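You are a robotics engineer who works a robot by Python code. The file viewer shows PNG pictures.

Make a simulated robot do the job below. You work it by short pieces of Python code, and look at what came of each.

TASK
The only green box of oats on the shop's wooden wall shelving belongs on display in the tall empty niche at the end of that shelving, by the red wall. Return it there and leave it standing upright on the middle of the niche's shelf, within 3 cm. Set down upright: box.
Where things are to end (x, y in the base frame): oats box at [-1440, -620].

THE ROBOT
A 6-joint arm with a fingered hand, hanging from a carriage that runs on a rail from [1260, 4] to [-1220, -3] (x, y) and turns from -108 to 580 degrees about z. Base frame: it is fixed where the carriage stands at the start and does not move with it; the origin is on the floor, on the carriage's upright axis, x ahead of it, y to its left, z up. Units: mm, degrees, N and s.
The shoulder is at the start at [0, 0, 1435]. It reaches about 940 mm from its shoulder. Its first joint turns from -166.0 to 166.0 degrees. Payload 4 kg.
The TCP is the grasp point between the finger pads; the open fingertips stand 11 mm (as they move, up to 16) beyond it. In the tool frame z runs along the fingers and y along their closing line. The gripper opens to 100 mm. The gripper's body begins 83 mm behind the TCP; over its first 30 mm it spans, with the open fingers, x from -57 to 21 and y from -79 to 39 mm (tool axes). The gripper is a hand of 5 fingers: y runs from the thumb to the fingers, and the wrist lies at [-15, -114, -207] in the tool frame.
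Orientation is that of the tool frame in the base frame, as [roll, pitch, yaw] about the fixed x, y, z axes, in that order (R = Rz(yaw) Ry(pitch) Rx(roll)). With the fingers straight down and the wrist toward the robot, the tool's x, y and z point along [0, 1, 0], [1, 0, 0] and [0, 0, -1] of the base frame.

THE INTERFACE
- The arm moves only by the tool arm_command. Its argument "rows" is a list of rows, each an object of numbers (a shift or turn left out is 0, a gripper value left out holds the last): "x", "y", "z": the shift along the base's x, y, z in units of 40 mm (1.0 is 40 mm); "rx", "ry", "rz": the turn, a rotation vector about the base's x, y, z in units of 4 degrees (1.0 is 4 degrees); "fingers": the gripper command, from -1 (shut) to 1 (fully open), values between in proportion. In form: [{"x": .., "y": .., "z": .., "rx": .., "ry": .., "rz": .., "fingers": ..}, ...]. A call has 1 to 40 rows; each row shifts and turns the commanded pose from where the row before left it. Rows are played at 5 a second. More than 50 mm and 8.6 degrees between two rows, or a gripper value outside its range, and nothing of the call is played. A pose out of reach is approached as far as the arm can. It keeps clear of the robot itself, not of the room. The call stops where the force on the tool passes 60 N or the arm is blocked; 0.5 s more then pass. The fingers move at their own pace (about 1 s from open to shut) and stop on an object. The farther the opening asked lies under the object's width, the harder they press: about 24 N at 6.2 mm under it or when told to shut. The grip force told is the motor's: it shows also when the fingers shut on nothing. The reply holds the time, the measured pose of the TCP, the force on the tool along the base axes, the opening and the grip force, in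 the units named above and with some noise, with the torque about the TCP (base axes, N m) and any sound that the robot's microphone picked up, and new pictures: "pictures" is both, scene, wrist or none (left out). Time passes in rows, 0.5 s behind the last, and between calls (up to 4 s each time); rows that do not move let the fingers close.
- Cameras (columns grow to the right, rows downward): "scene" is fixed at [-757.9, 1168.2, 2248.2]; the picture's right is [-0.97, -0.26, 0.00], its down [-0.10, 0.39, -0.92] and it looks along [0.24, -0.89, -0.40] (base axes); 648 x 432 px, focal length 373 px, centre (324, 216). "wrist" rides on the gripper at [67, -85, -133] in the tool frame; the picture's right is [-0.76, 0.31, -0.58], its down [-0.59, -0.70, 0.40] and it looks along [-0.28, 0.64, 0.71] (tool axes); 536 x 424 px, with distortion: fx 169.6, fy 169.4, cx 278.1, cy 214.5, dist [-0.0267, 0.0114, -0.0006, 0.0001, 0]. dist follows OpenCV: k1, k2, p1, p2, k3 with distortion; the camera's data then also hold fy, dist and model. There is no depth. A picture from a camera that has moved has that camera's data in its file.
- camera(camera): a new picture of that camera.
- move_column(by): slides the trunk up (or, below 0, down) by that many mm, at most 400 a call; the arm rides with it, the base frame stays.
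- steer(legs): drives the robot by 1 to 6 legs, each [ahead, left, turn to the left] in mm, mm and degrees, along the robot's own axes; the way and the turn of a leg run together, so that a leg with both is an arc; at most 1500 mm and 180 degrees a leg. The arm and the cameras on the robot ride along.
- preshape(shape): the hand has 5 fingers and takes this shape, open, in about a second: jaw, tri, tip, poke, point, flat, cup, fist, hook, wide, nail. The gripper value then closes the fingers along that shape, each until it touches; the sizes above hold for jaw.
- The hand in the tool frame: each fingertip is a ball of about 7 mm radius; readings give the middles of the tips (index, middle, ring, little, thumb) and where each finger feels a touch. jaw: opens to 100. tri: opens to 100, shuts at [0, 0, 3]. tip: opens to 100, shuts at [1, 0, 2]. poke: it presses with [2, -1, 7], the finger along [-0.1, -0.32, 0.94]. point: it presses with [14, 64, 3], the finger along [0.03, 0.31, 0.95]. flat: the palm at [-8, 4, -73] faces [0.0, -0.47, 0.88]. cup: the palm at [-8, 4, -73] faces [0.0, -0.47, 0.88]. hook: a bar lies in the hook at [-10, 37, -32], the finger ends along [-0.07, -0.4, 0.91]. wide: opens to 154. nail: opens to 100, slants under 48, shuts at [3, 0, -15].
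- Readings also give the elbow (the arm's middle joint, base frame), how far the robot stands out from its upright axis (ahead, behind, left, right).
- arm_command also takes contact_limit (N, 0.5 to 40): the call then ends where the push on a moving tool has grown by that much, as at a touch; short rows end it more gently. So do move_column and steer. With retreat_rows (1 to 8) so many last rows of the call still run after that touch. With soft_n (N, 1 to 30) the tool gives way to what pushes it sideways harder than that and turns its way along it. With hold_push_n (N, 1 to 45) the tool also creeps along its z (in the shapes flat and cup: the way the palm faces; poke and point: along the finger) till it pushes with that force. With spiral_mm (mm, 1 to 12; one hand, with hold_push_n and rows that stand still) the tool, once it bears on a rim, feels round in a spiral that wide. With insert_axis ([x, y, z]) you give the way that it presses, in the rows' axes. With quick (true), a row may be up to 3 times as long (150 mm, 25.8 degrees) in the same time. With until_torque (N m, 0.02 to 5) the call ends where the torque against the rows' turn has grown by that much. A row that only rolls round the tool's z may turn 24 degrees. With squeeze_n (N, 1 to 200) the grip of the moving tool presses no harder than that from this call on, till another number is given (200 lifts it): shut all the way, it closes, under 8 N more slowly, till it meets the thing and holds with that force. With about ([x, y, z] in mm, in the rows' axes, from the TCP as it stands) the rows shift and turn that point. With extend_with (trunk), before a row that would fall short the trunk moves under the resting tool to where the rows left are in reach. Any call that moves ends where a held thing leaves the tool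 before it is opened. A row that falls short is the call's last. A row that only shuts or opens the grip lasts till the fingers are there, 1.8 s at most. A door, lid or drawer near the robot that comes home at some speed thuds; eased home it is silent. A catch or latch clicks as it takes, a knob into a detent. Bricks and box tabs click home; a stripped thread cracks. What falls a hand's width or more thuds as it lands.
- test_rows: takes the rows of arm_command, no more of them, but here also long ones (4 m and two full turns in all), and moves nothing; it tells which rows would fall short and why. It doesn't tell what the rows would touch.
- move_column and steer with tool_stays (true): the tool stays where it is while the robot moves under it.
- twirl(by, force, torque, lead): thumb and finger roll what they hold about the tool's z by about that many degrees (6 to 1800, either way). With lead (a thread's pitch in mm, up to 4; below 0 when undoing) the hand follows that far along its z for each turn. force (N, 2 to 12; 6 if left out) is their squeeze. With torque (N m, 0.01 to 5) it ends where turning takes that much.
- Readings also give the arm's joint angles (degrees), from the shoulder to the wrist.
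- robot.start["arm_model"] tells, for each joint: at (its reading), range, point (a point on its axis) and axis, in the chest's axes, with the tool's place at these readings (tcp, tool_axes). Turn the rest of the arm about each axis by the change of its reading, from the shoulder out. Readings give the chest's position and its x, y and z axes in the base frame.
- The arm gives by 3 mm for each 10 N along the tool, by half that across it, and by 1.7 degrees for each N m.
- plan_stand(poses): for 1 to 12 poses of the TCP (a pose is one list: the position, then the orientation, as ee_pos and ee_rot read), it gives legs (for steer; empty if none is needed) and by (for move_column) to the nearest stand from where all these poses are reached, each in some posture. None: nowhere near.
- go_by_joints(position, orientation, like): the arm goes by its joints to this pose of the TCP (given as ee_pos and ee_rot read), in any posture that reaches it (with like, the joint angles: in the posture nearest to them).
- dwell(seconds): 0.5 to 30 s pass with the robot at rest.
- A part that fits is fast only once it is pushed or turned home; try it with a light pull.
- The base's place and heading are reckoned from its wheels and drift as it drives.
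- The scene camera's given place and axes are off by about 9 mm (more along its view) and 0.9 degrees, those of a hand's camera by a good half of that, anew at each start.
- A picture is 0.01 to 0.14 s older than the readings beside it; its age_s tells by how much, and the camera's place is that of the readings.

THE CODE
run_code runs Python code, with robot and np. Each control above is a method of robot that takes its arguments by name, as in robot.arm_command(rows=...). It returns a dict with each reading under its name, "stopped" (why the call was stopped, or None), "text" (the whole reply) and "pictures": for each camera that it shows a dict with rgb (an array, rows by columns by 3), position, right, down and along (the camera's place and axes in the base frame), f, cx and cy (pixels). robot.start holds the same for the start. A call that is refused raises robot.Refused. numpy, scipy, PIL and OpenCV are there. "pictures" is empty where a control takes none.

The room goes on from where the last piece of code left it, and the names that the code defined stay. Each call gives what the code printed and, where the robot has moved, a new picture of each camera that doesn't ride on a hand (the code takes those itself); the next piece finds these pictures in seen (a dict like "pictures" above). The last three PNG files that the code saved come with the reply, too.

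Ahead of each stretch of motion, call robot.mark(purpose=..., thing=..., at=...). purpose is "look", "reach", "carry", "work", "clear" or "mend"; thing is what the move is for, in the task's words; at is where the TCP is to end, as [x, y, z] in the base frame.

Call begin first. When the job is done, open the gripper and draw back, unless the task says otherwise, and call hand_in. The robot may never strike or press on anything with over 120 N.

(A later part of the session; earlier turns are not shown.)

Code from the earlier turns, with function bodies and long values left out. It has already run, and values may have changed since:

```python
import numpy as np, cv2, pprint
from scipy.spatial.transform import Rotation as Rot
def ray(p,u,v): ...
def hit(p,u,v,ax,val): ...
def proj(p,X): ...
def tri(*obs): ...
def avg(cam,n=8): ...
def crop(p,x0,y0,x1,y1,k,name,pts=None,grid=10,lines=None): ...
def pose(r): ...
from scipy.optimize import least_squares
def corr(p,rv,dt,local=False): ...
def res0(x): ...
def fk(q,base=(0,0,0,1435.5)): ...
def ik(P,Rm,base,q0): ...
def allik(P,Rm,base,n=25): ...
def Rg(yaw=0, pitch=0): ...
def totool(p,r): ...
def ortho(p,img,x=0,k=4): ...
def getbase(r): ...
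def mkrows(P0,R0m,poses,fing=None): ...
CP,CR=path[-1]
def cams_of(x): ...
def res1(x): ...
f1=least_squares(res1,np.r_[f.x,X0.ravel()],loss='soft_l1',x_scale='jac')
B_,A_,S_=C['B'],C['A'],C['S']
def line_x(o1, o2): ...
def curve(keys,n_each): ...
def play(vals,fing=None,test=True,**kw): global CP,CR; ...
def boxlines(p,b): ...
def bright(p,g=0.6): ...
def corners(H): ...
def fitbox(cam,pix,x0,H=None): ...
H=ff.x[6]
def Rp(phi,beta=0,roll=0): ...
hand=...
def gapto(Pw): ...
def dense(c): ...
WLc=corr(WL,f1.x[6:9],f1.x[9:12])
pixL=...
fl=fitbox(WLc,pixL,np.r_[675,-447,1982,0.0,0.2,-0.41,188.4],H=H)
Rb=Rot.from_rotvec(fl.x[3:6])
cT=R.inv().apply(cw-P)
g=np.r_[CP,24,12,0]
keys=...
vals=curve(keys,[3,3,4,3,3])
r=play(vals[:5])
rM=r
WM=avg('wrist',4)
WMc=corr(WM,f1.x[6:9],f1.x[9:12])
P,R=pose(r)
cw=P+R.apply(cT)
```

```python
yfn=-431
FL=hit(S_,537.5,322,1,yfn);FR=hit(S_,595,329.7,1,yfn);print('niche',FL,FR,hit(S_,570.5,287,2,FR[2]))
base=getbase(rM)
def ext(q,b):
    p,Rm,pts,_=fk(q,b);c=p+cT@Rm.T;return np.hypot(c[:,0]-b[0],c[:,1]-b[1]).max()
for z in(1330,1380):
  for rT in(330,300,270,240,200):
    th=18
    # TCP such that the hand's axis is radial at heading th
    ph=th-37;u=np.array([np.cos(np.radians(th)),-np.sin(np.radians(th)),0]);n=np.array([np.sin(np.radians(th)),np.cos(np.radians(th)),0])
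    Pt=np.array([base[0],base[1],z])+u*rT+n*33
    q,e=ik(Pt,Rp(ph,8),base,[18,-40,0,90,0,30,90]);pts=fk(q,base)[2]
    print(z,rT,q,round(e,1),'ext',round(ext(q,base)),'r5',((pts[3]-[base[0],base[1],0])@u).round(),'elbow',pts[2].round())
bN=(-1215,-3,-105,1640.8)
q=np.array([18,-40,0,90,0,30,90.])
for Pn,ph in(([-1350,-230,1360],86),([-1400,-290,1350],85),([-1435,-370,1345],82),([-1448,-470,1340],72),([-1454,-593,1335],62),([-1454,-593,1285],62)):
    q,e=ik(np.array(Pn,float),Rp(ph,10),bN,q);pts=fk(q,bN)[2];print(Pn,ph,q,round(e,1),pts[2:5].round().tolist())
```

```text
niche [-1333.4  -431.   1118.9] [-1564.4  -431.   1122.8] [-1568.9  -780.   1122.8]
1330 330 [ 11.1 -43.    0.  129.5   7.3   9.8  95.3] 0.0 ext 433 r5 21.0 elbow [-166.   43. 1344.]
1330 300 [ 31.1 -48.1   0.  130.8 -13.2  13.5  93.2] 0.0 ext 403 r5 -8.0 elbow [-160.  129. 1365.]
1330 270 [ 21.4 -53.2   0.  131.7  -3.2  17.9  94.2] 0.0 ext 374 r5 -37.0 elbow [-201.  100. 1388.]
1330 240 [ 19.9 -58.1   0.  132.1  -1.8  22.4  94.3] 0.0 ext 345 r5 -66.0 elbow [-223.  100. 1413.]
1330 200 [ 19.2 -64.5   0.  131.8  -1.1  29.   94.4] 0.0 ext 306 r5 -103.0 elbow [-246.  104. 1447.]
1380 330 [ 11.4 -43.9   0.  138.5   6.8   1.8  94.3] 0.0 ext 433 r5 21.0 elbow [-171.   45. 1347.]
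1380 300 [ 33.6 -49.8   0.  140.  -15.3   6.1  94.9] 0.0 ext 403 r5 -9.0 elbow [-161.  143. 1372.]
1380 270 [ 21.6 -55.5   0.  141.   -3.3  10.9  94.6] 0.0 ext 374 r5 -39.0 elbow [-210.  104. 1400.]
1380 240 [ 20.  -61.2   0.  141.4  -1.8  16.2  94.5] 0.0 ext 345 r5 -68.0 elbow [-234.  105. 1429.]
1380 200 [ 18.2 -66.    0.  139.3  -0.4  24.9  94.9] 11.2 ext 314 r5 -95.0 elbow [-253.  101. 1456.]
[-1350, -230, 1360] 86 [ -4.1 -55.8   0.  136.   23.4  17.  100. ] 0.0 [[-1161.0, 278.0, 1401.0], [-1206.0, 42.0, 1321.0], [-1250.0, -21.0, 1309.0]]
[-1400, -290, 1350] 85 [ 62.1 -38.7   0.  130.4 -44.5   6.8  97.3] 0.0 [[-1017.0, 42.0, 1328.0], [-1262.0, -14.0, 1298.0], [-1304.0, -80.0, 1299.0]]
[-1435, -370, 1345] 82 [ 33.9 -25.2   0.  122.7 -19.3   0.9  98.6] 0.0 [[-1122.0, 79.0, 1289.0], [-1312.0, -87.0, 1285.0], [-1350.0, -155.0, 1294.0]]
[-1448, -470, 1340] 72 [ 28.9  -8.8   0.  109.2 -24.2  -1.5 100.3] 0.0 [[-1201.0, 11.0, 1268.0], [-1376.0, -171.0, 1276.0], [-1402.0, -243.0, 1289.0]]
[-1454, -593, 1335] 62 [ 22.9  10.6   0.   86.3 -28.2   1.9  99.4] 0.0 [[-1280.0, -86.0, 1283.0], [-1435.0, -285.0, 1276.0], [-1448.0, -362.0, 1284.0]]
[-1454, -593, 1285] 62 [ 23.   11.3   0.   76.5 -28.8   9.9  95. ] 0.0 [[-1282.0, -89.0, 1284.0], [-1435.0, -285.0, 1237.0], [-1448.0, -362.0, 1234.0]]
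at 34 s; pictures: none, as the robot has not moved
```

```python
def angs(Rm):
    B=np.array([[0,0,1],[0,-1,0],[1,0,0]],float).T
    a=Rot.from_matrix(Rm@B.T).as_euler('ZXY',degrees=True);return np.array([-a[0],-a[2],a[1]])
def solve_wrist(J1,J5,r5,z5,beta,b,q0):
    # joints 2,4,6,7 such that the J5 point lies at radius r5, TCP at height z5, pitch beta, no roll
    th=np.radians(J1-b[2]);u=np.array([np.cos(th),-np.sin(th),0])
    def mk(x): return np.array([J1,x[0],0,x[1],J5,x[2],x[3]])
    def rs(x):
        p,Rm,pts,_=fk(mk(x),b);a=angs(Rm)
        return [(pts[3]-[b[0],b[1],0])@u-r5,p[2]-z5,(a[1]-beta)*5,a[2]*5]
    ff=least_squares(rs,np.array(q0)[[1,3,5,6]]);assert ff.cost<1e-3
    return mk(ff.x)
qM=np.array(rM['joint angles']);off=pose(rM)[0]-fk(qM,base)[0];print('model offset',off)
qo,_=ik(vals[-2][:3],Rp(*vals[-2][3:]),base,qM);po=fk(qo,base);print(qo,po[2][3],np.hypot(*(po[2][3][:2]-base[:2])))
r50=np.hypot(*(po[2][3][:2]-base[:2]))
keysT=[[qo[0],qo[4],r50,vals[-2][2],vals[-2][4]],[qo[0]+1,qo[4]-10,r50-5,1880,9],[16,32,440,1680,8],[21,8,300,1430,8],[23,0,110,1355,8],[23,0,-60,1350,8]]
kv=curve(keysT,[4,7,10,6,6]);q=qo;pathT=[];QT=[]
for k in kv:
    q=solve_wrist(*k,base,q);p,Rm,pts,_=fk(q,base);c=p+cT@Rm.T;pathT.append((p,Rm));QT.append(q)
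    print(q.round(),p.round(),angs(Rm).round(),'box ymin',c[:,1].min().round(),'r5',k[2].round())
print('ext',ext(q,base))
posesT=[(v[:3],Rp(*v[3:])) for v in vals[5:-1]]+pathT
rowsT=mkrows(CP,CR,posesT);print(len(rowsT))
print([round(40*np.linalg.norm([w['x'],w['y'],w['z']])) for w in rowsT],[float(round(4*np.linalg.norm([w['rx'],w['ry'],w['rz']]),1)) for w in rowsT])
```

```text
model offset [-0.8  0.  -1.8]
[ 11.9  83.7   0.   80.9  61.1 -45.5  37.5] [ 520.2  -99.  1867.8] 475.6416741098695
[ 12.  81.   0.  84.  59. -48.  40.] [ 696. -314. 1938.] [10. 10.  0.] box ymin -358.0 r5 475.0
[ 12.  78.   0.  86.  56. -51.  42.] [ 702. -306. 1921.] [7. 9. 0.] box ymin -345.0 r5 474.0
[ 13.  75.   0.  89.  54. -53.  44.] [ 706. -299. 1901.] [5. 9. 0.] box ymin -334.0 r5 472.0
[ 13.  71.   0.  92.  51. -54.  47.] [ 709. -294. 1880.] [3. 9. 0.] box ymin -326.0 r5 471.0
[ 13.  67.   0.  95.  48. -54.  49.] [ 711. -290. 1856.] [ 2.  9. -0.] box ymin -320.0 r5 468.0
[ 14.  63.   0.  98.  46. -54.  52.] [ 711. -288. 1829.] [ 1.  9. -0.] box ymin -317.0 r5 465.0
[ 14.  59.   0. 100.  43. -54.  55.] [ 710. -287. 1799.] [1. 8. 0.] box ymin -315.0 r5 462.0
[ 15.  54.   0. 102.  40. -52.  58.] [ 709. -287. 1769.] [ 1.  8. -0.] box ymin -315.0 r5 457.0
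[ 15.  50.   0. 104.  37. -51.  62.] [ 707. -287. 1738.] [1. 8. 0.] box ymin -315.0 r5 452.0
[ 16.  46.   0. 105.  35. -48.  65.] [ 705. -287. 1708.] [1. 8. 0.] box ymin -315.0 r5 446.0
[ 16.  42.   0. 106.  32. -46.  68.] [ 703. -287. 1680.] [0. 8. 0.] box ymin -315.0 r5 440.0
[ 16.  38.   0. 107.  29. -44.  71.] [ 699. -286. 1653.] [0. 8. 0.] box ymin -314.0 r5 433.0
[ 17.  34.   0. 107.  27. -42.  74.] [ 695. -283. 1625.] [-0.  8.  0.] box ymin -312.0 r5 424.0
[ 18.  30.   0. 108.  24. -39.  77.] [ 689. -280. 1597.] [-1.  8.  0.] box ymin -309.0 r5 413.0
[ 18.  26.   0. 109.  21. -36.  80.] [ 683. -275. 1569.] [-2.  8.  0.] box ymin -304.0 r5 401.0
[ 19.  22.   0. 109.  19. -33.  82.] [ 674. -269. 1542.] [-3.  8.  0.] box ymin -299.0 r5 387.0
[ 19.  18.   0. 110.  16. -31.  85.] [ 665. -262. 1516.] [-4.  8.  0.] box ymin -293.0 r5 372.0
[ 20.  15.   0. 110.  14. -28.  87.] [ 654. -254. 1491.] [-5.  8. -0.] box ymin -285.0 r5 356.0
[ 20.  11.   0. 111.  12. -25.  89.] [ 642. -245. 1468.] [-6.  8.  0.] box ymin -276.0 r5 338.0
[ 21.   7.   0. 112.  10. -22.  90.] [ 628. -235. 1448.] [-8.  8. -0.] box ymin -267.0 r5 320.0
[ 21.   4.   0. 113.   8. -20.  91.] [ 613. -225. 1430.] [-9.  8.  0.] box ymin -257.0 r5 300.0
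[ 21.  -1.   0. 115.   6. -18.  92.] [ 594. -213. 1413.] [-10.   8.   0.] box ymin -247.0 r5 276.0
[ 22.  -6.   0. 117.   4. -15.  93.] [ 569. -198. 1397.] [-11.   8.   0.] box ymin -233.0 r5 246.0
[ 22. -11.   0. 120.   3. -12.  94.] [ 541. -181. 1382.] [-12.   8.   0.] box ymin -218.0 r5 212.0
[ 23. -17.   0. 122.   1.  -9.  94.] [ 511. -164. 1369.] [-13.   8.  -0.] box ymin -202.0 r5 177.0
[ 23. -23.   0. 125.   0.  -6.  95.] [ 480. -148. 1359.] [-14.   8.   0.] box ymin -187.0 r5 142.0
[ 23. -28.   0. 127.   0.  -3.  95.] [ 452. -134. 1355.] [-14.   8.   0.] box ymin -174.0 r5 110.0
[ 23. -33.   0. 130.   0.  -0.  95.] [ 425. -123. 1354.] [-14.   8.   0.] box ymin -162.0 r5 80.0
[ 23. -38.   0. 132.   0.   3.  95.] [ 399. -112. 1352.] [-14.   8.  -0.] box ymin -151.0 r5 51.0
[ 23. -43.   0. 133.   0.   6.  95.] [ 372. -101. 1351.] [-14.   8.  -0.] box ymin -140.0 r5 23.0
[ 23. -48.   0. 135.   0.  10.  95.] [ 346.  -89. 1351.] [-14.   8.   0.] box ymin -129.0 r5 -6.0
[ 23. -53.   0. 135.   0.  14.  95.] [ 321.  -79. 1350.] [-14.   8.   0.] box ymin -118.0 r5 -33.0
[ 23. -58.   0. 136.   0.  19.  95.] [ 295.  -68. 1350.] [-14.   8.   0.] box ymin -107.0 r5 -60.0
ext 351.0652175995341
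43
[16, 15, 15, 15, 15, 14, 14, 13, 12, 13, 20, 21, 21, 22, 24, 27, 29, 31, 31, 30, 28, 27, 28, 29, 29, 29, 29, 28, 27, 26, 25, 28, 33, 36, 37, 36, 32, 29, 29, 28, 28, 28, 28] [0.5, 0.5, 0.7, 0.8, 0.9, 1.2, 1.4, 1.5, 1.6, 1.8, 3.1, 2.7, 2.2, 1.7, 1.2, 0.8, 0.5, 0.2, 0.2, 0.1, 0.2, 0.3, 0.5, 0.7, 0.8, 1.0, 1.1, 1.2, 1.2, 1.2, 1.1, 1.2, 1.2, 1.2, 1.0, 0.7, 0.3, 0.0, 0.0, 0.0, 0.0, 0.0, 0.0]
at 34 s; pictures: none, as the robot has not moved
```

```python
keysT=[[qo[0],qo[4],r50,vals[-2][2],vals[-2][4]],[qo[0]+1,qo[4]-10,r50-5,1880,9],[16,32,440,1680,8],[21,8,300,1430,8],[23,0,110,1355,8],[23,0,-45,1350,8],[23,0,-60,1350,8]]
kv=curve(keysT,[3,6,8,6,5,2]);q=qo;pathT=[];QT=[]
for k in kv:
    q=solve_wrist(*k,base,q);p,Rm,pts,_=fk(q,base);pathT.append((p,Rm));QT.append(q)
posesT=[(v[:3],Rp(*v[3:])) for v in vals[5:-1]]+pathT
rowsT=mkrows(CP,CR,posesT);print(len(rowsT),[round(40*np.linalg.norm([w['x'],w['y'],w['z']])) for w in rowsT])
t=robot.test_rows(rows=rowsT);print(t['text']);print({k:v for k,v in t.items() if k!='text'})
```

```text
40 [16, 15, 15, 15, 15, 14, 14, 13, 12, 13, 28, 28, 28, 30, 33, 34, 35, 35, 33, 34, 36, 37, 37, 37, 35, 33, 29, 30, 34, 36, 36, 35, 32, 34, 37, 36, 30, 19, 11, 5]
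would fall short: row 37, 38, 39 (row 37: the arm can't take that pose from this posture; short by 30.0 mm and 0.0 degrees; another posture of the arm reaches the last pose; with extend_with the robot looks for a place from which the rows are in reach)
fingertips at the last pose, as now bent (base frame): [[305.0, -97.0, 1357.0], [307.0, -95.0, 1340.0], [305.0, -95.0, 1323.0], [293.0, -124.0, 1305.0], [289.0, -35.0, 1351.0]]
{'stopped': None, 'would fall short': "row 37, 38, 39 (row 37: the arm can't take that pose from this posture; short by 30.0 mm and 0.0 degrees; another posture of the arm reaches the last pose; with extend_with the robot looks for a place from which the rows are in reach)", 'fingertips at the last pose, as now bent (base frame)': [[305.0, -97.0, 1357.0], [307.0, -95.0, 1340.0], [305.0, -95.0, 1323.0], [293.0, -124.0, 1305.0], [289.0, -35.0, 1351.0]], 'pictures': {}}
at 34 s; pictures: scene
```

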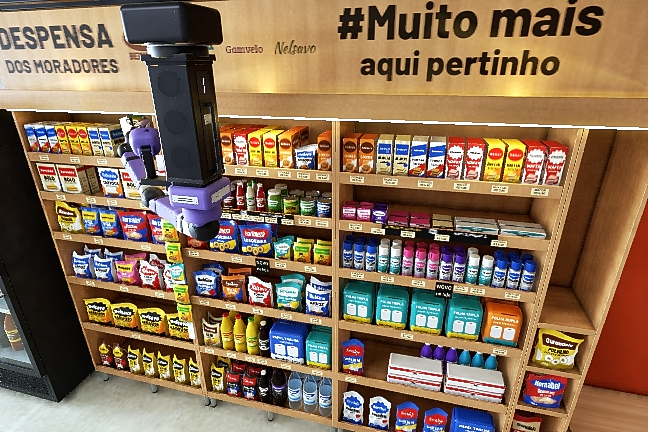

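```python
keysT=[[qo[0],qo[4],r50,vals[-2][2],vals[-2][4]],[qo[0]+1,qo[4]-10,r50-5,1880,9],[16,32,440,1680,8],[21,8,300,1430,8],[23,0,135,1353,8],[23,0,120,1350,8]]
kv=curve(keysT,[3,6,8,6,2]);q=qo;pathT=[];QT=[]
for k in kv:
    q=solve_wrist(*k,base,q);p,Rm,pts,_=fk(q,base);pathT.append((p,Rm));QT.append(q)
posesT=[(v[:3],Rp(*v[3:])) for v in vals[5:-1]]+pathT
rowsT=mkrows(CP,CR,posesT);print(len(rowsT),[round(40*np.linalg.norm([w['x'],w['y'],w['z']])) for w in rowsT])
t=robot.test_rows(rows=rowsT);print(t['text'])
assert 'every row is in reach' in t['text']
r=robot.arm_command(rows=rowsT);print(r['text']);rN=r;CP,CR=posesT[-1]
WN=avg('wrist',4);WNc=corr(WN,f1.x[6:9],f1.x[9:12]);P,R=pose(r);cw=P+R.apply(cT);print(cw)
crop(bright(WNc),0,0,536,424,2,'a.png',grid=20,lines=boxlines(WNc,cw))
```

```text
35 [16, 15, 15, 15, 15, 14, 14, 13, 12, 13, 28, 28, 28, 30, 33, 34, 35, 35, 33, 34, 36, 37, 37, 37, 35, 32, 29, 30, 35, 36, 34, 27, 17, 10, 5]
every row is in reach
fingertips at the last pose, as now bent (base frame): [[471.0, -167.0, 1357.0], [473.0, -166.0, 1340.0], [471.0, -165.0, 1323.0], [459.0, -194.0, 1305.0], [455.0, -105.0, 1351.0]]
time: 41.3
ee_pos: [460.4, -138.1, 1350.8]
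ee_rot: [1.5, -82.2, -167.0]
force: [0.0, 0.7, -3.7]
torque: [-0.05, 0.06, -0.01]
gripper_width: 50.5
grip_force: 23.9
shape: wide
fingertips: [[5.7, 30.8, 3.9], [-11.2, 29.5, 4.3], [-27.9, 29.4, -0.5], [-42.9, 54.3, -20.9], [0.2, -33.1, 2.9]]
touch: [[6.2, 26.6, 3.3], [-11.0, 25.0, 4.5], [-27.6, 24.4, 1.3], -, [0.1, -27.8, 3.4]]
joint angles: [23.8, -26.6, 0.0, 125.8, -1.1, -2.9, 94.7]
elbow: [-69.0, 54.2, 1291.5]
joints allow a turn about the tool's z of: [50.0, -90.0]
trunk travel left (down, up): [-592.0, 8.0]
robot x, y, heading: [49.6, 1.6, 0.0]
stands out: [429.0, 195.0, 120.0, 206.0]
chest position: [55.0, -0.6, 1640.8]
chest axes: [[1.0, 0.0, -0.0001], [0.0, 1.0, 0.0], [0.0001, 0.0, 1.0]]
[[ 372.2 -124.3 1199.4]
 [ 427.3 -118.1 1379.5]
 [ 386.2 -178.5 1197. ]
 [ 441.2 -172.3 1377.1]
 [ 496.   -90.7 1160.5]
 [ 551.   -84.6 1340.5]
 [ 509.9 -144.9 1158. ]
 [ 565.  -138.8 1338.1]]
at 41 s; pictures: scene, a.png
```

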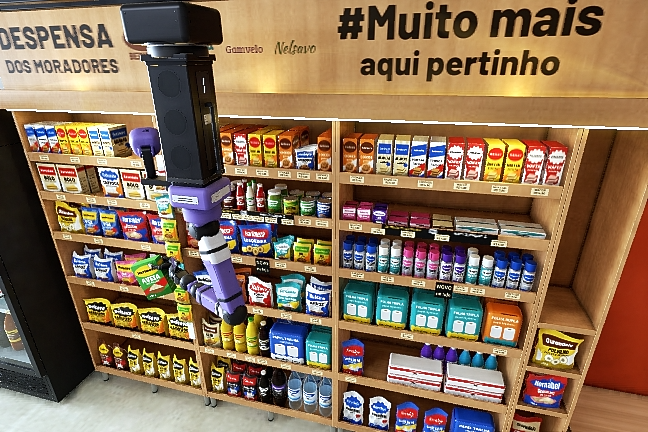

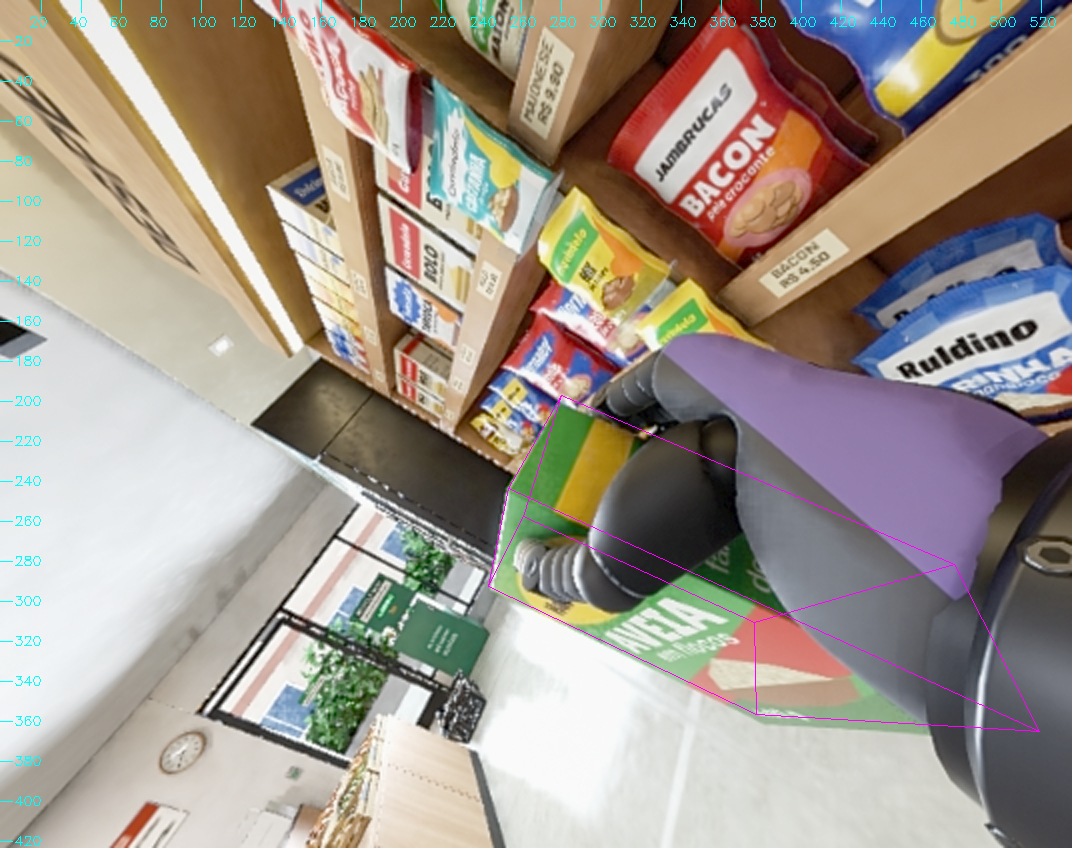

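```python
SN=avg('scene',4)
r=robot.steer(legs=[[-1262,-3.5,0]]);print(r['text']);rO=r
SO=avg('scene',6)
WO=avg('wrist',4);WOc=corr(WO,f1.x[6:9],f1.x[9:12]);P,R=pose(r);cw=P+R.apply(cT);print(cw)
crop(bright(WOc),0,0,536,424,2,'a.png',grid=20,lines=boxlines(WOc,cw))
SOc=corr(SO,f1.x[0:3],f1.x[3:6])
crop(SOc,360,230,648,432,5,'b.png',grid=20,lines=boxlines(SOc,cw))
```

```text
time: 47.7
ee_pos: [-811.2, -146.0, 1351.4]
ee_rot: [1.4, -82.2, -167.6]
force: [-1.0, 0.3, -4.8]
torque: [-0.06, 0.03, -0.01]
gripper_width: 50.4
grip_force: 24.1
shape: wide
fingertips: [[5.7, 30.8, 3.9], [-11.2, 29.5, 4.3], [-27.9, 29.4, -0.5], [-42.9, 54.3, -20.9], [0.2, -33.1, 2.9]]
touch: [[5.4, 26.4, 3.2], [-11.4, 25.0, 4.2], [-27.9, 25.3, -0.3], -, [-1.1, -28.5, 3.9]]
joint angles: [23.9, -26.7, 0.0, 125.9, -1.1, -2.9, 94.8]
elbow: [-1337.6, 51.1, 1289.2]
trunk travel left (down, up): [-593.0, 7.0]
robot x, y, heading: [-1213.0, -3.8, -0.8]
stands out: [429.0, 195.0, 121.0, 206.0]
chest position: [-1214.4, -3.5, 1640.2]
chest axes: [[0.9999, -0.012, -0.0001], [0.012, 0.9999, 0.0], [0.0001, 0.0, 1.0]]
[[-899.2 -131.1 1200. ]
 [-844.1 -125.6 1380.1]
 [-885.9 -185.4 1197.6]
 [-830.8 -180.  1377.7]
 [-775.1  -99.  1161.1]
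 [-719.9  -93.6 1341.1]
 [-761.8 -153.4 1158.6]
 [-706.7 -148.  1338.7]]
at 48 s; pictures: scene, a.png, b.png
```

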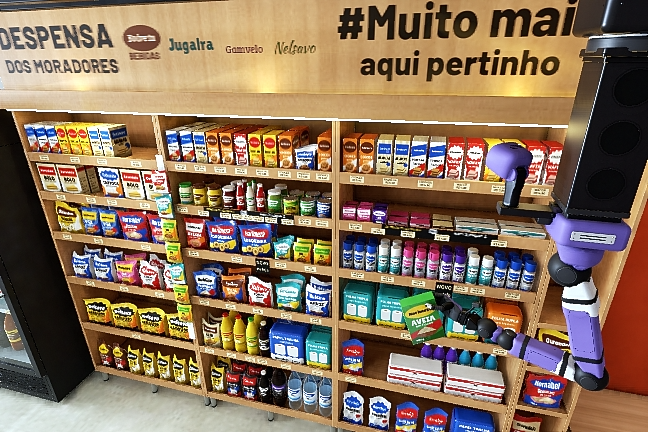

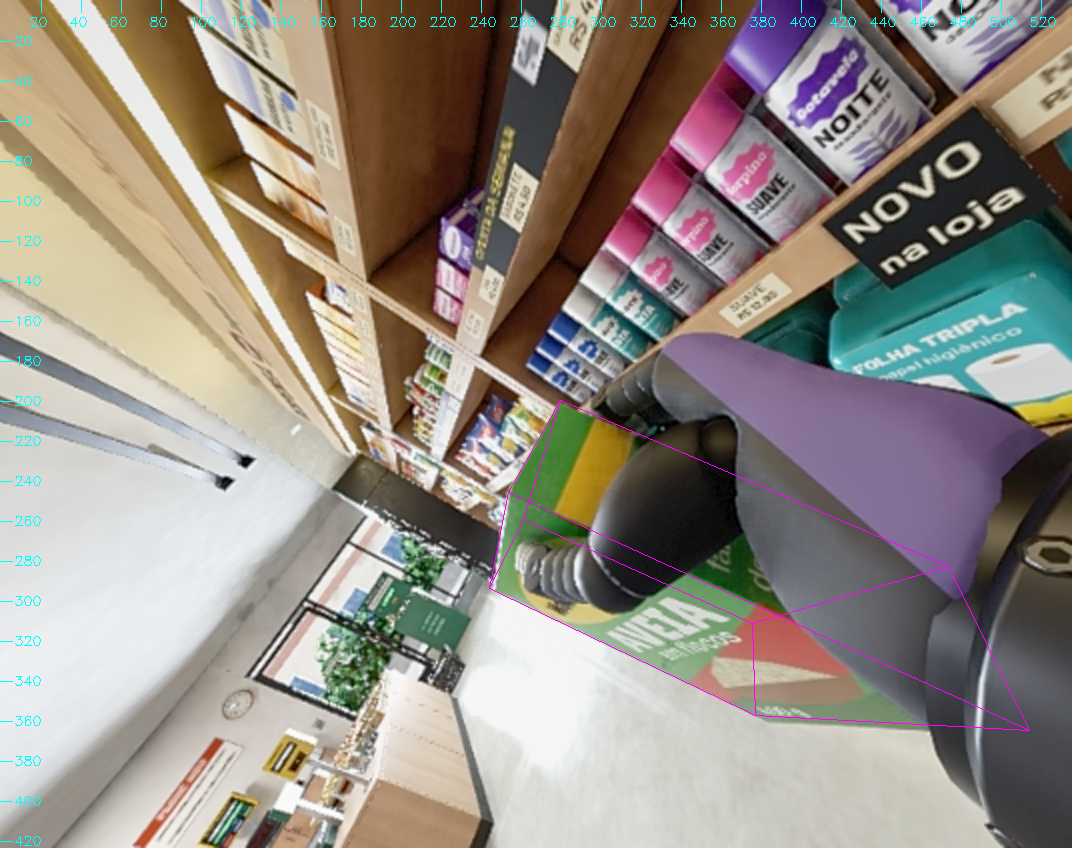

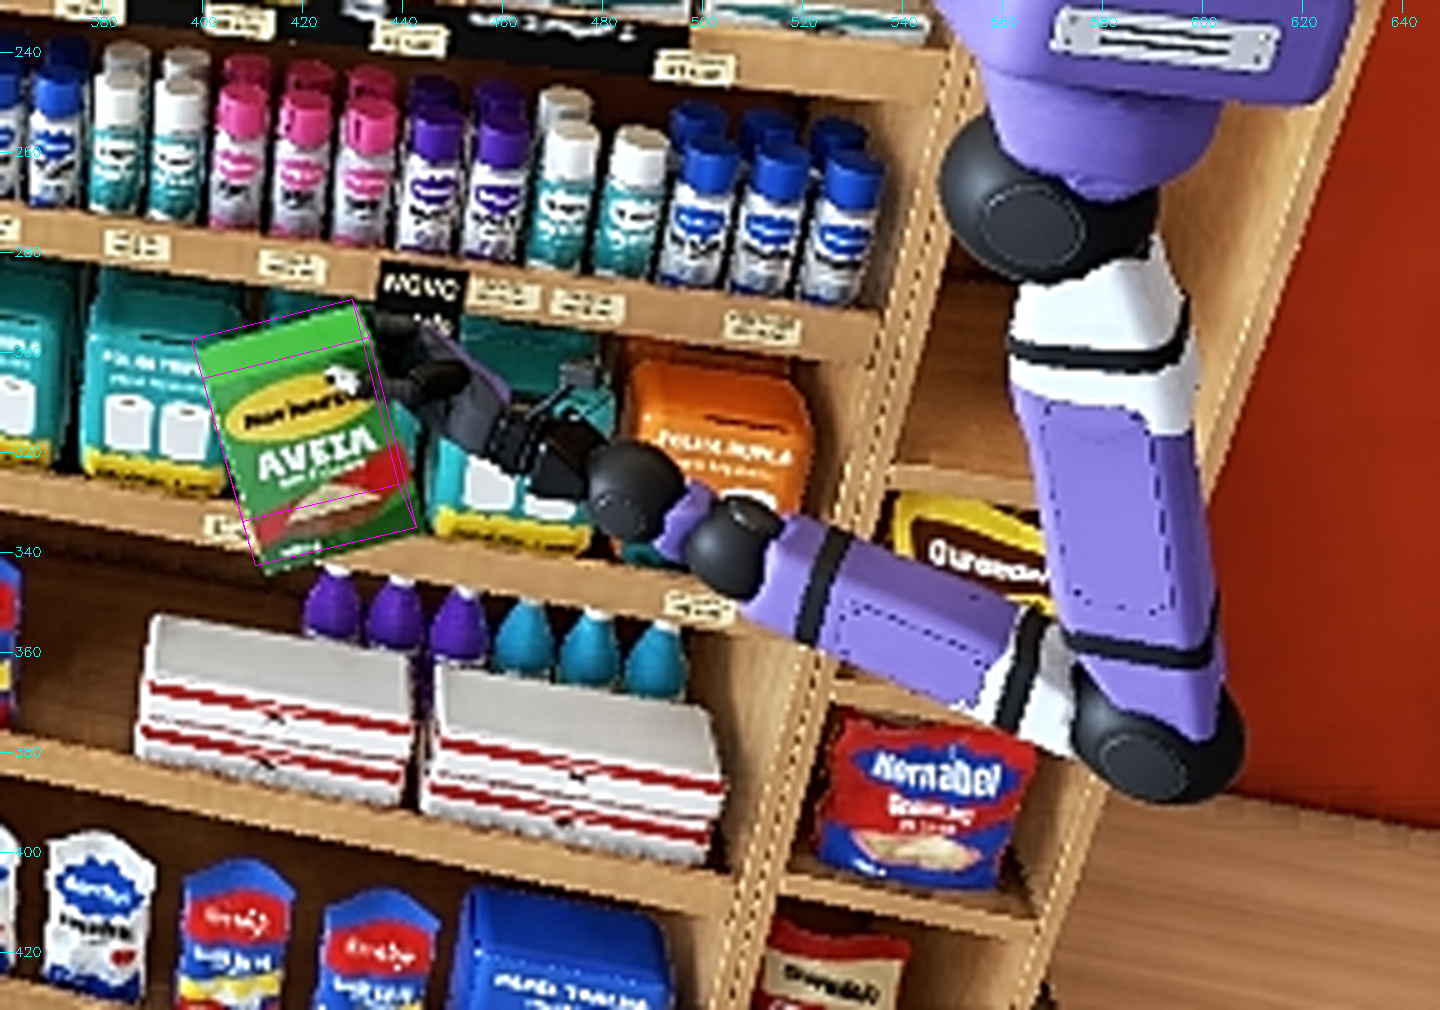

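```python
base=getbase(rO);qO=np.array(rO['joint angles']);print(base,pose(rO)[0]-fk(qO,base)[0])
NX0,NX1,NY,NZ=-1333,-1564,-428,1121
def ngap(Pw):
    def d(lo,hi): return np.linalg.norm(np.maximum(0,np.maximum(np.array(lo)-Pw,Pw-np.array(hi))),axis=1).min()
    return dict(left=int(d([NX0,-850,0],[1450,NY,2100])),right=int(d([-1585,-850,0],[NX1,NY,2100])),floor=int(d([NX1,-850,0],[NX0,NY,NZ])))
def sim(qa,qb,n=10):
    pa,pb=fk(qa,base)[0],fk(qb,base)[0]
    for a in np.linspace(0,1,n+1):
        q=qa+(qb-qa)*a;p,Rm,pts,_=fk(q,base);c=p+cT@Rm.T;d=(pb-pa)/np.linalg.norm(pb-pa)
        print(q.round(),p.round(),angs(Rm).round(),ngap(np.vstack([dense(c),p+hand@Rm.T])),'off line',np.linalg.norm(np.cross(p-pa,d)).round())
qT=solve_wrist(102,0,-95,1345,8,base,qO);qB=solve_wrist(128,-3,70,1350,8,base,qT)
sim(qO,qT);print();sim(qT,qB)
```

```text
(-1214.4, -3.5, np.float64(-0.6875851065494314), 1640.2) [-0.3  0.4  1. ]
[ 24. -27.   0. 126.  -1.  -3.  95.] [-811. -146. 1350.] [-14.   8.  -0.] {'left': 219, 'right': 645, 'floor': 488} off line 0.0
[ 32. -30.   0. 127.  -1.  -0.  95.] [-853. -189. 1343.] [-6.  8. -0.] {'left': 178, 'right': 601, 'floor': 446} off line 35.0
[ 40. -34.   0. 128.  -1.   3.  95.] [-899. -222. 1338.] [ 2.  8. -0.] {'left': 146, 'right': 560, 'floor': 404} off line 61.0
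[ 47. -38.   0. 129.  -1.   6.  95.] [-947. -247. 1334.] [10.  8.  0.] {'left': 125, 'right': 524, 'floor': 354} off line 78.0
[ 55. -42.   0. 130.  -1.   9.  95.] [-996. -263. 1332.] [18.  8.  0.] {'left': 108, 'right': 495, 'floor': 311} off line 86.0
[ 63. -45.   0. 130.  -1.  11.  95.] [-1043.  -270.  1330.] [26.  8.  0.] {'left': 89, 'right': 455, 'floor': 277} off line 87.0
[ 71. -49.   0. 131.  -0.  14.  95.] [-1089.  -271.  1331.] [34.  8.  0.] {'left': 79, 'right': 419, 'floor': 255} off line 79.0
[ 79. -53.   0. 132.  -0.  17.  95.] [-1131.  -264.  1332.] [42.  8.  0.] {'left': 76, 'right': 393, 'floor': 241} off line 66.0
[ 86. -57.   0. 133.  -0.  20.  95.] [-1169.  -252.  1335.] [50.  8.  0.] {'left': 81, 'right': 370, 'floor': 222} off line 47.0
[ 94. -61.   0. 134.  -0.  23.  95.] [-1202.  -235.  1340.] [58.  8.  0.] {'left': 93, 'right': 349, 'floor': 203} off line 25.0
[102. -64.   0. 135.   0.  26.  95.] [-1229.  -215.  1345.] [65.  8. -0.] {'left': 110, 'right': 340, 'floor': 197} off line 0.0

[102. -64.   0. 135.   0.  26.  95.] [-1229.  -215.  1345.] [65.  8. -0.] {'left': 110, 'right': 340, 'floor': 197} off line 0.0
[105. -61.   0. 134.  -0.  23.  95.] [-1242.  -230.  1342.] [68.  8.  0.] {'left': 94, 'right': 323, 'floor': 176} off line 7.0
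[107. -58.   0. 134.  -1.  21.  95.] [-1255.  -244.  1339.] [70.  8.  0.] {'left': 79, 'right': 304, 'floor': 155} off line 13.0
[110. -55.   0. 133.  -1.  18.  95.] [-1271.  -258.  1338.] [72.  8.  0.] {'left': 65, 'right': 285, 'floor': 135} off line 18.0
[112. -53.   0. 133.  -1.  16.  95.] [-1287.  -271.  1337.] [75.  8.  0.] {'left': 51, 'right': 265, 'floor': 116} off line 20.0
[115. -50.   0. 132.  -2.  14.  95.] [-1305.  -284.  1337.] [77.  8.  0.] {'left': 39, 'right': 245, 'floor': 99} off line 22.0
[118. -47.   0. 132.  -2.  11.  95.] [-1324.  -295.  1338.] [79.  8.  0.] {'left': 28, 'right': 225, 'floor': 86} off line 21.0
[120. -44.   0. 132.  -2.   9.  95.] [-1345.  -305.  1340.] [81.  8.  0.] {'left': 22, 'right': 204, 'floor': 77} off line 19.0
[123. -41.   0. 131.  -2.   6.  95.] [-1366.  -314.  1342.] [84.  8.  0.] {'left': 15, 'right': 182, 'floor': 71} off line 14.0
[125. -38.   0. 131.  -3.   4.  95.] [-1389.  -321.  1346.] [86.  8.  0.] {'left': 21, 'right': 155, 'floor': 66} off line 8.0
[128. -35.   0. 130.  -3.   1.  95.] [-1412.  -327.  1350.] [88.  8. -0.] {'left': 46, 'right': 127, 'floor': 64} off line 0.0
at 48 s; pictures: none, as the robot has not moved
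```

```python
def mingap(qa,qb,n=20):
    m=1e9
    for a in np.linspace(0,1,n+1):
        p,Rm,pts,_=fk(qa+(qb-qa)*a,base);m=min(m,*ngap(np.vstack([dense(p+cT@Rm.T),p+hand@Rm.T])).values())
    return m
for zT,rT_ in((1345,-98),(1300,-115),(1260,-135)):
  for J1T in(108,114,120,126):
    qT=solve_wrist(J1T,0,rT_,zT,8,base,qO)
    print(zT,J1T,qT.round(),mingap(qO,qT),[(J1B,rB_,mingap(qT,solve_wrist(J1B,J5B,rB_,1350,8,base,qT))) for J1B,J5B,rB_ in((130,0,50),(134,0,50),(134,-4,70))])
```

```text
1345 108 [108. -65.   0. 135.   0.  26.  95.] 68 [(130, 50, 44), (134, 50, 56), (134, 70, 37)]
1345 114 [114. -65.   0. 135.   0.  26.  95.] 59 [(130, 50, 50), (134, 50, 63), (134, 70, 44)]
1345 120 [120. -65.   0. 135.   0.  26.  95.] 50 [(130, 50, 57), (134, 50, 72), (134, 70, 53)]
1345 126 [126. -65.   0. 135.   0.  26.  95.] 43 [(130, 50, 65), (134, 50, 83), (134, 70, 64)]
1300 108 [108. -64.   0. 126.   0.  35.  95.] 75 [(130, 50, 45), (134, 50, 57), (134, 70, 37)]
1300 114 [114. -64.   0. 126.   0.  35.  95.] 65 [(130, 50, 51), (134, 50, 64), (134, 70, 45)]
1300 120 [120. -64.   0. 126.   0.  35.  95.] 56 [(130, 50, 58), (134, 50, 73), (134, 70, 54)]
1300 126 [126. -64.   0. 126.   0.  35.  95.] 48 [(130, 50, 65), (134, 50, 83), (134, 70, 64)]
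1260 108 [108. -63.   0. 117.   0.  42.  95.] 83 [(130, 50, 45), (134, 50, 58), (134, 70, 38)]
1260 114 [114. -63.   0. 117.   0.  42.  95.] 72 [(130, 50, 51), (134, 50, 65), (134, 70, 46)]
1260 120 [120. -63.   0. 117.   0.  42.  95.] 62 [(130, 50, 58), (134, 50, 74), (134, 70, 55)]
1260 126 [126. -63.   0. 117.   0.  42.  95.] 54 [(130, 50, 65), (134, 50, 84), (134, 70, 65)]
at 48 s; pictures: none, as the robot has not moved
```

```python
qT=solve_wrist(118,0,-97,1335,8,base,qO);pT,RT,_,_=fk(qT,base);print(qT,pT,mingap(qO,qT))
r=robot.go_by_joints(position=[float(a) for a in pT],orientation=[float(a) for a in Rot.from_matrix(RT).as_euler('xyz',degrees=True)],like=[float(a) for a in qT]);print(r['text']);rP=r;CP,CR=pT,RT
WP=avg('wrist',4);WPc=corr(WP,f1.x[6:9],f1.x[9:12]);P,R=pose(r);cw=P+R.apply(cT);print(cw)
def seg(p,a,b,n=12):
    uv=proj(p,np.linspace(a,b,n));return list(zip(uv[:-1],uv[1:]))
def nichelines(p,x0=NX0,x1=NX1,yf=-431,yb=-780,z=NZ):
    L=[]
    for x in(x0,x1):
        for y in(yf,yb): L+=seg(p,[x,y,z],[x,y,1750])
        L+=seg(p,[x,yf,z],[x,yb,z])
    for y in(yf,yb): L+=seg(p,[x0,y,z],[x1,y,z])
    return L
crop(bright(WPc),0,0,536,424,2,'a.png',grid=20,lines=boxlines(WPc,cw)+nichelines(WPc))
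```

```text
[118.  -63.9   0.  133.    0.   27.3  94.8] [-1285.5  -200.1  1335. ] 51
time: 51.9
ee_pos: [-1285.8, -199.5, 1334.8]
ee_rot: [-0.4, -81.9, 99.0]
force: [-1.1, -0.1, -3.8]
torque: [0.06, 0.02, 0.01]
gripper_width: 50.3
grip_force: 23.7
shape: wide
fingertips: [[5.7, 30.8, 3.9], [-11.2, 29.5, 4.3], [-28.0, 30.2, -0.6], [-42.9, 54.3, -20.9], [0.0, -33.3, 3.2]]
touch: [[6.2, 27.3, 2.5], [-11.2, 25.8, 3.3], [-27.4, 25.0, 1.0], [-47.0, 27.1, -57.5], [-1.2, -27.5, 3.0]]
joint angles: [118.4, -64.1, 0.0, 133.1, -0.5, 27.4, 94.8]
elbow: [-1059.8, 275.6, 1446.7]
trunk travel left (down, up): [-593.0, 7.0]
robot x, y, heading: [-1213.2, -3.7, -0.8]
stands out: [305.0, 134.0, 359.0, 218.0]
chest position: [-1214.4, -3.4, 1640.2]
chest axes: [[0.9999, -0.012, 0.0], [0.012, 0.9999, 0.0001], [0.0, -0.0001, 1.0]]
[[-1262.2  -113.9  1183.2]
 [-1262.7  -168.5  1363.5]
 [-1317.5  -122.2  1180.5]
 [-1318.   -176.8  1360.8]
 [-1241.3  -240.6  1144.9]
 [-1241.8  -295.2  1325.2]
 [-1296.7  -248.9  1142.2]
 [-1297.1  -303.5  1322.5]]
at 52 s; pictures: scene, a.png
```

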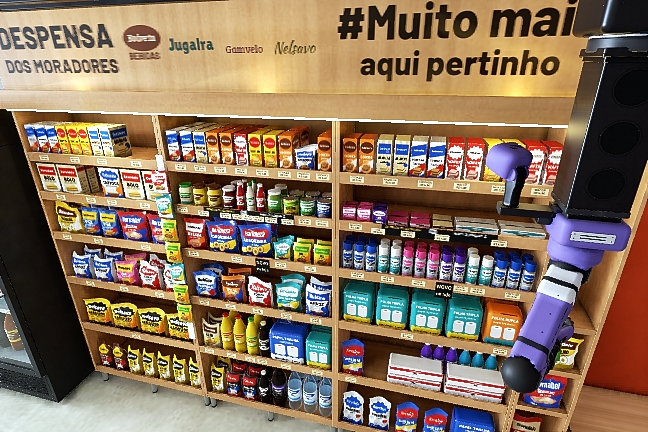

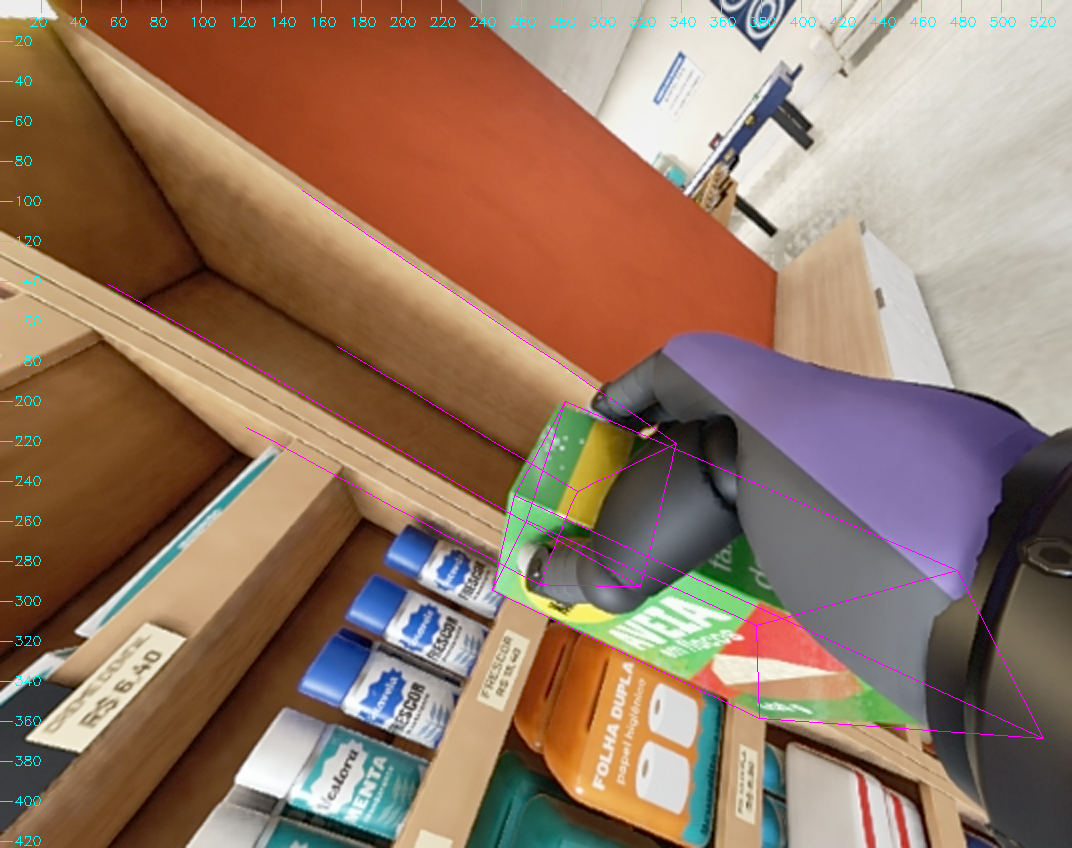

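```python
qP=np.array(rP['joint angles'])
qB=solve_wrist(132.5,-1,60,1352,9,base,qP);pB,RB,_,_=fk(qB,base);print(qB,pB,angs(RB),mingap(qP,qB))
r=robot.go_by_joints(position=[float(a) for a in pB],orientation=[float(a) for a in Rot.from_matrix(RB).as_euler('xyz',degrees=True)],like=[float(a) for a in qB]);print(r['text']);rQ=r;CP,CR=pB,RB
WQ=avg('wrist',4);WQc=corr(WQ,f1.x[6:9],f1.x[9:12]);P,R=pose(r);cw=P+R.apply(cT);print(cw)
crop(bright(WQc),0,0,536,424,3,'a.png',grid=20,lines=boxlines(WQc,cw)+nichelines(WQc))
crop(bright(WPc),0,0,536,424,3,'b.png',grid=20)
```

```text
[132.5 -36.7   0.  130.5  -1.    3.3  95.5] [-1438.7  -296.8  1352. ] [94.8  9.   0. ] 58
Traceback (most recent call last):
  File "code47", line 4, in <module>
    r=robot.go_by_joints(position=[float(a) for a in pB],orientation=[float(a) for a in Rot.from_matrix(RB).as_euler('xyz',degrees=True)],like=[float(a) for a in qB]);print(r['text']);rQ=r;CP,CR=pB,RB
Refused: it found no way there; nothing moved
at 52 s; pictures: scene
```

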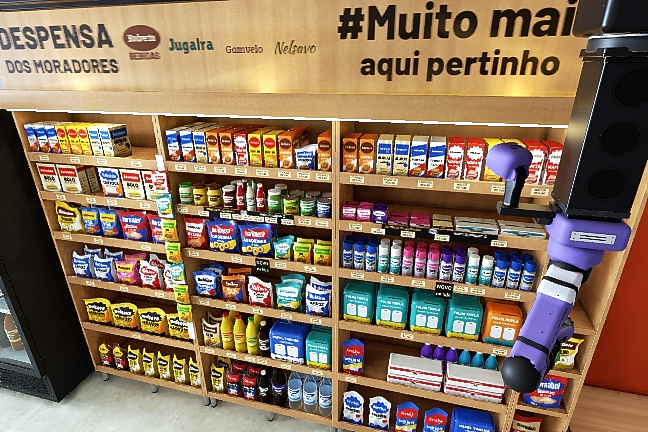

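```python
cands=[]
for J1B,J5B,rB_,zB in((132.5,-1,60,1352),(132,0,100,1352),(134,0,120,1352),(130,0,150,1352),(132,0,35,1352),(140,0,60,1352),(145,0,90,1352)):
    qB=solve_wrist(J1B,J5B,rB_,zB,9,base,qP);pB,RB,_,_=fk(qB,base);c=pB+cT@RB.T
    print(J1B,rB_,qB.round(),pB.round(),angs(RB).round(),'gap',mingap(qP,qB),'ymin',c[:,1].min().round())
    print('   ',robot.test_rows(rows=mkrows(CP,CR,[(pB,RB)]))['text'].split('\n')[0])
```

```text
132.5 60 [132. -37.   0. 131.  -1.   3.  96.] [-1439.  -297.  1352.] [95.  9.  0.] gap 58 ymin -400.0
    would fall short: row 1 (row 1: the arm can't take that pose from this posture; short by 73.0 mm and 5.0 degrees; another posture of the arm reaches the last pose; with extend_with the robot looks for a place from which the rows are in reach)
132 100 [132. -30.   0. 127.   0.  -0.  95.] [-1467.  -325.  1352.] [95.  9. -0.] gap 49 ymin -428.0
    would fall short: row 1 (row 1: joint 4 at its end (1 is at the shoulder); short by 107.0 mm and 7.0 degrees; another posture of the arm reaches the last pose; with extend_with the robot looks for a place from which the rows are in reach)
134 120 [134. -27.   0. 125.   0.  -2.  95.] [-1492.  -330.  1352.] [97.  9.  0.] gap 32 ymin -434.0
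    would fall short: row 1 (row 1: joint 4 at its end (1 is at the shoulder); short by 130.0 mm and 8.0 degrees; another posture of the arm reaches the last pose; with extend_with the robot looks for a place from which the rows are in reach)
130 150 [130. -22.   0. 122.   0.  -3.  95.] [-1488.  -371.  1352.] [93.  9. -0.] gap 33 ymin -473.0
    would fall short: row 1 (row 1: the arm can't take that pose from this posture; short by 162.0 mm and 7.0 degrees; another posture of the arm reaches the last pose; with extend_with the robot looks for a place from which the rows are in reach)
132 35 [132. -41.   0. 132.   0.   6.  95.] [-1424.  -277.  1352.] [95.  9. -0.] gap 67 ymin -381.0
    would fall short: row 1 (row 1: the arm can't take that pose from this posture; short by 44.0 mm and 3.0 degrees; another posture of the arm reaches the last pose; with extend_with the robot looks for a place from which the rows are in reach)
140 60 [140. -37.   0. 131.   0.   3.  95.] [-1479.  -261.  1352.] [103.   9.   0.] gap 81 ymin -367.0
    would fall short: row 1 (row 1: joint 4 at its end (1 is at the shoulder); short by 71.0 mm and 7.0 degrees; another posture of the arm reaches the last pose; with extend_with the robot looks for a place from which the rows are in reach)
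145 90 [145. -32.   0. 128.   0.   1.  95.] [-1525.  -254.  1352.] [108.   9.  -0.] gap 76 ymin -359.0
    would fall short: row 1 (row 1: joint 4 at its end (1 is at the shoulder); short by 107.0 mm and 12.0 degrees; another posture of the arm reaches the last pose; with extend_with the robot looks for a place from which the rows are in reach)
at 52 s; pictures: scene
```

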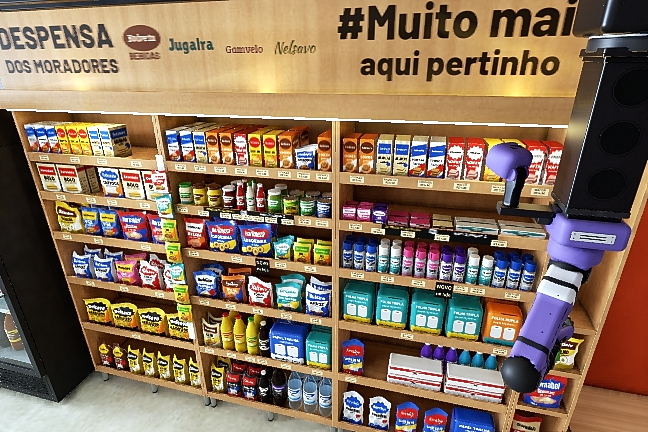

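```python
done=False
for J1B,J5B,rB_,zB in((135,0,55,1352),(138,0,60,1352),(141,0,65,1352),(145,0,80,1352)):
    qB=solve_wrist(J1B,J5B,rB_,zB,9,base,qP);pB,RB,_,_=fk(qB,base);gp=mingap(qP,qB);print(J1B,rB_,pB,gp)
    if gp<55: continue
    try:
        r=robot.go_by_joints(position=[float(a) for a in pB],orientation=[float(a) for a in Rot.from_matrix(RB).as_euler('xyz',degrees=True)],like=[float(a) for a in qB]);done=True;break
    except robot.Refused as e: print('refused',e)
if done:
    print(r['text']);rQ=r;CP,CR=pB,RB
    WQ=avg('wrist',4);WQc=corr(WQ,f1.x[6:9],f1.x[9:12]);P,R=pose(r);cw=P+R.apply(cT);print(cw)
    crop(bright(WQc),0,0,536,424,3,'a.png',grid=20,lines=boxlines(WQc,cw)+nichelines(WQc))
crop(bright(WPc),0,0,536,424,3,'b.png',grid=20)
```

```text
135 55 [-1451.9  -279.8  1352. ] 70
refused it found no way there; nothing moved
138 60 [-1469.8  -270.3  1352. ] 77
refused it found no way there; nothing moved
141 65 [-1487.3  -259.6  1352. ] 81
refused it found no way there; nothing moved
145 80 [-1516.7  -248.3  1352. ] 84
refused it found no way there; nothing moved
at 52 s; pictures: scene, b.png
```

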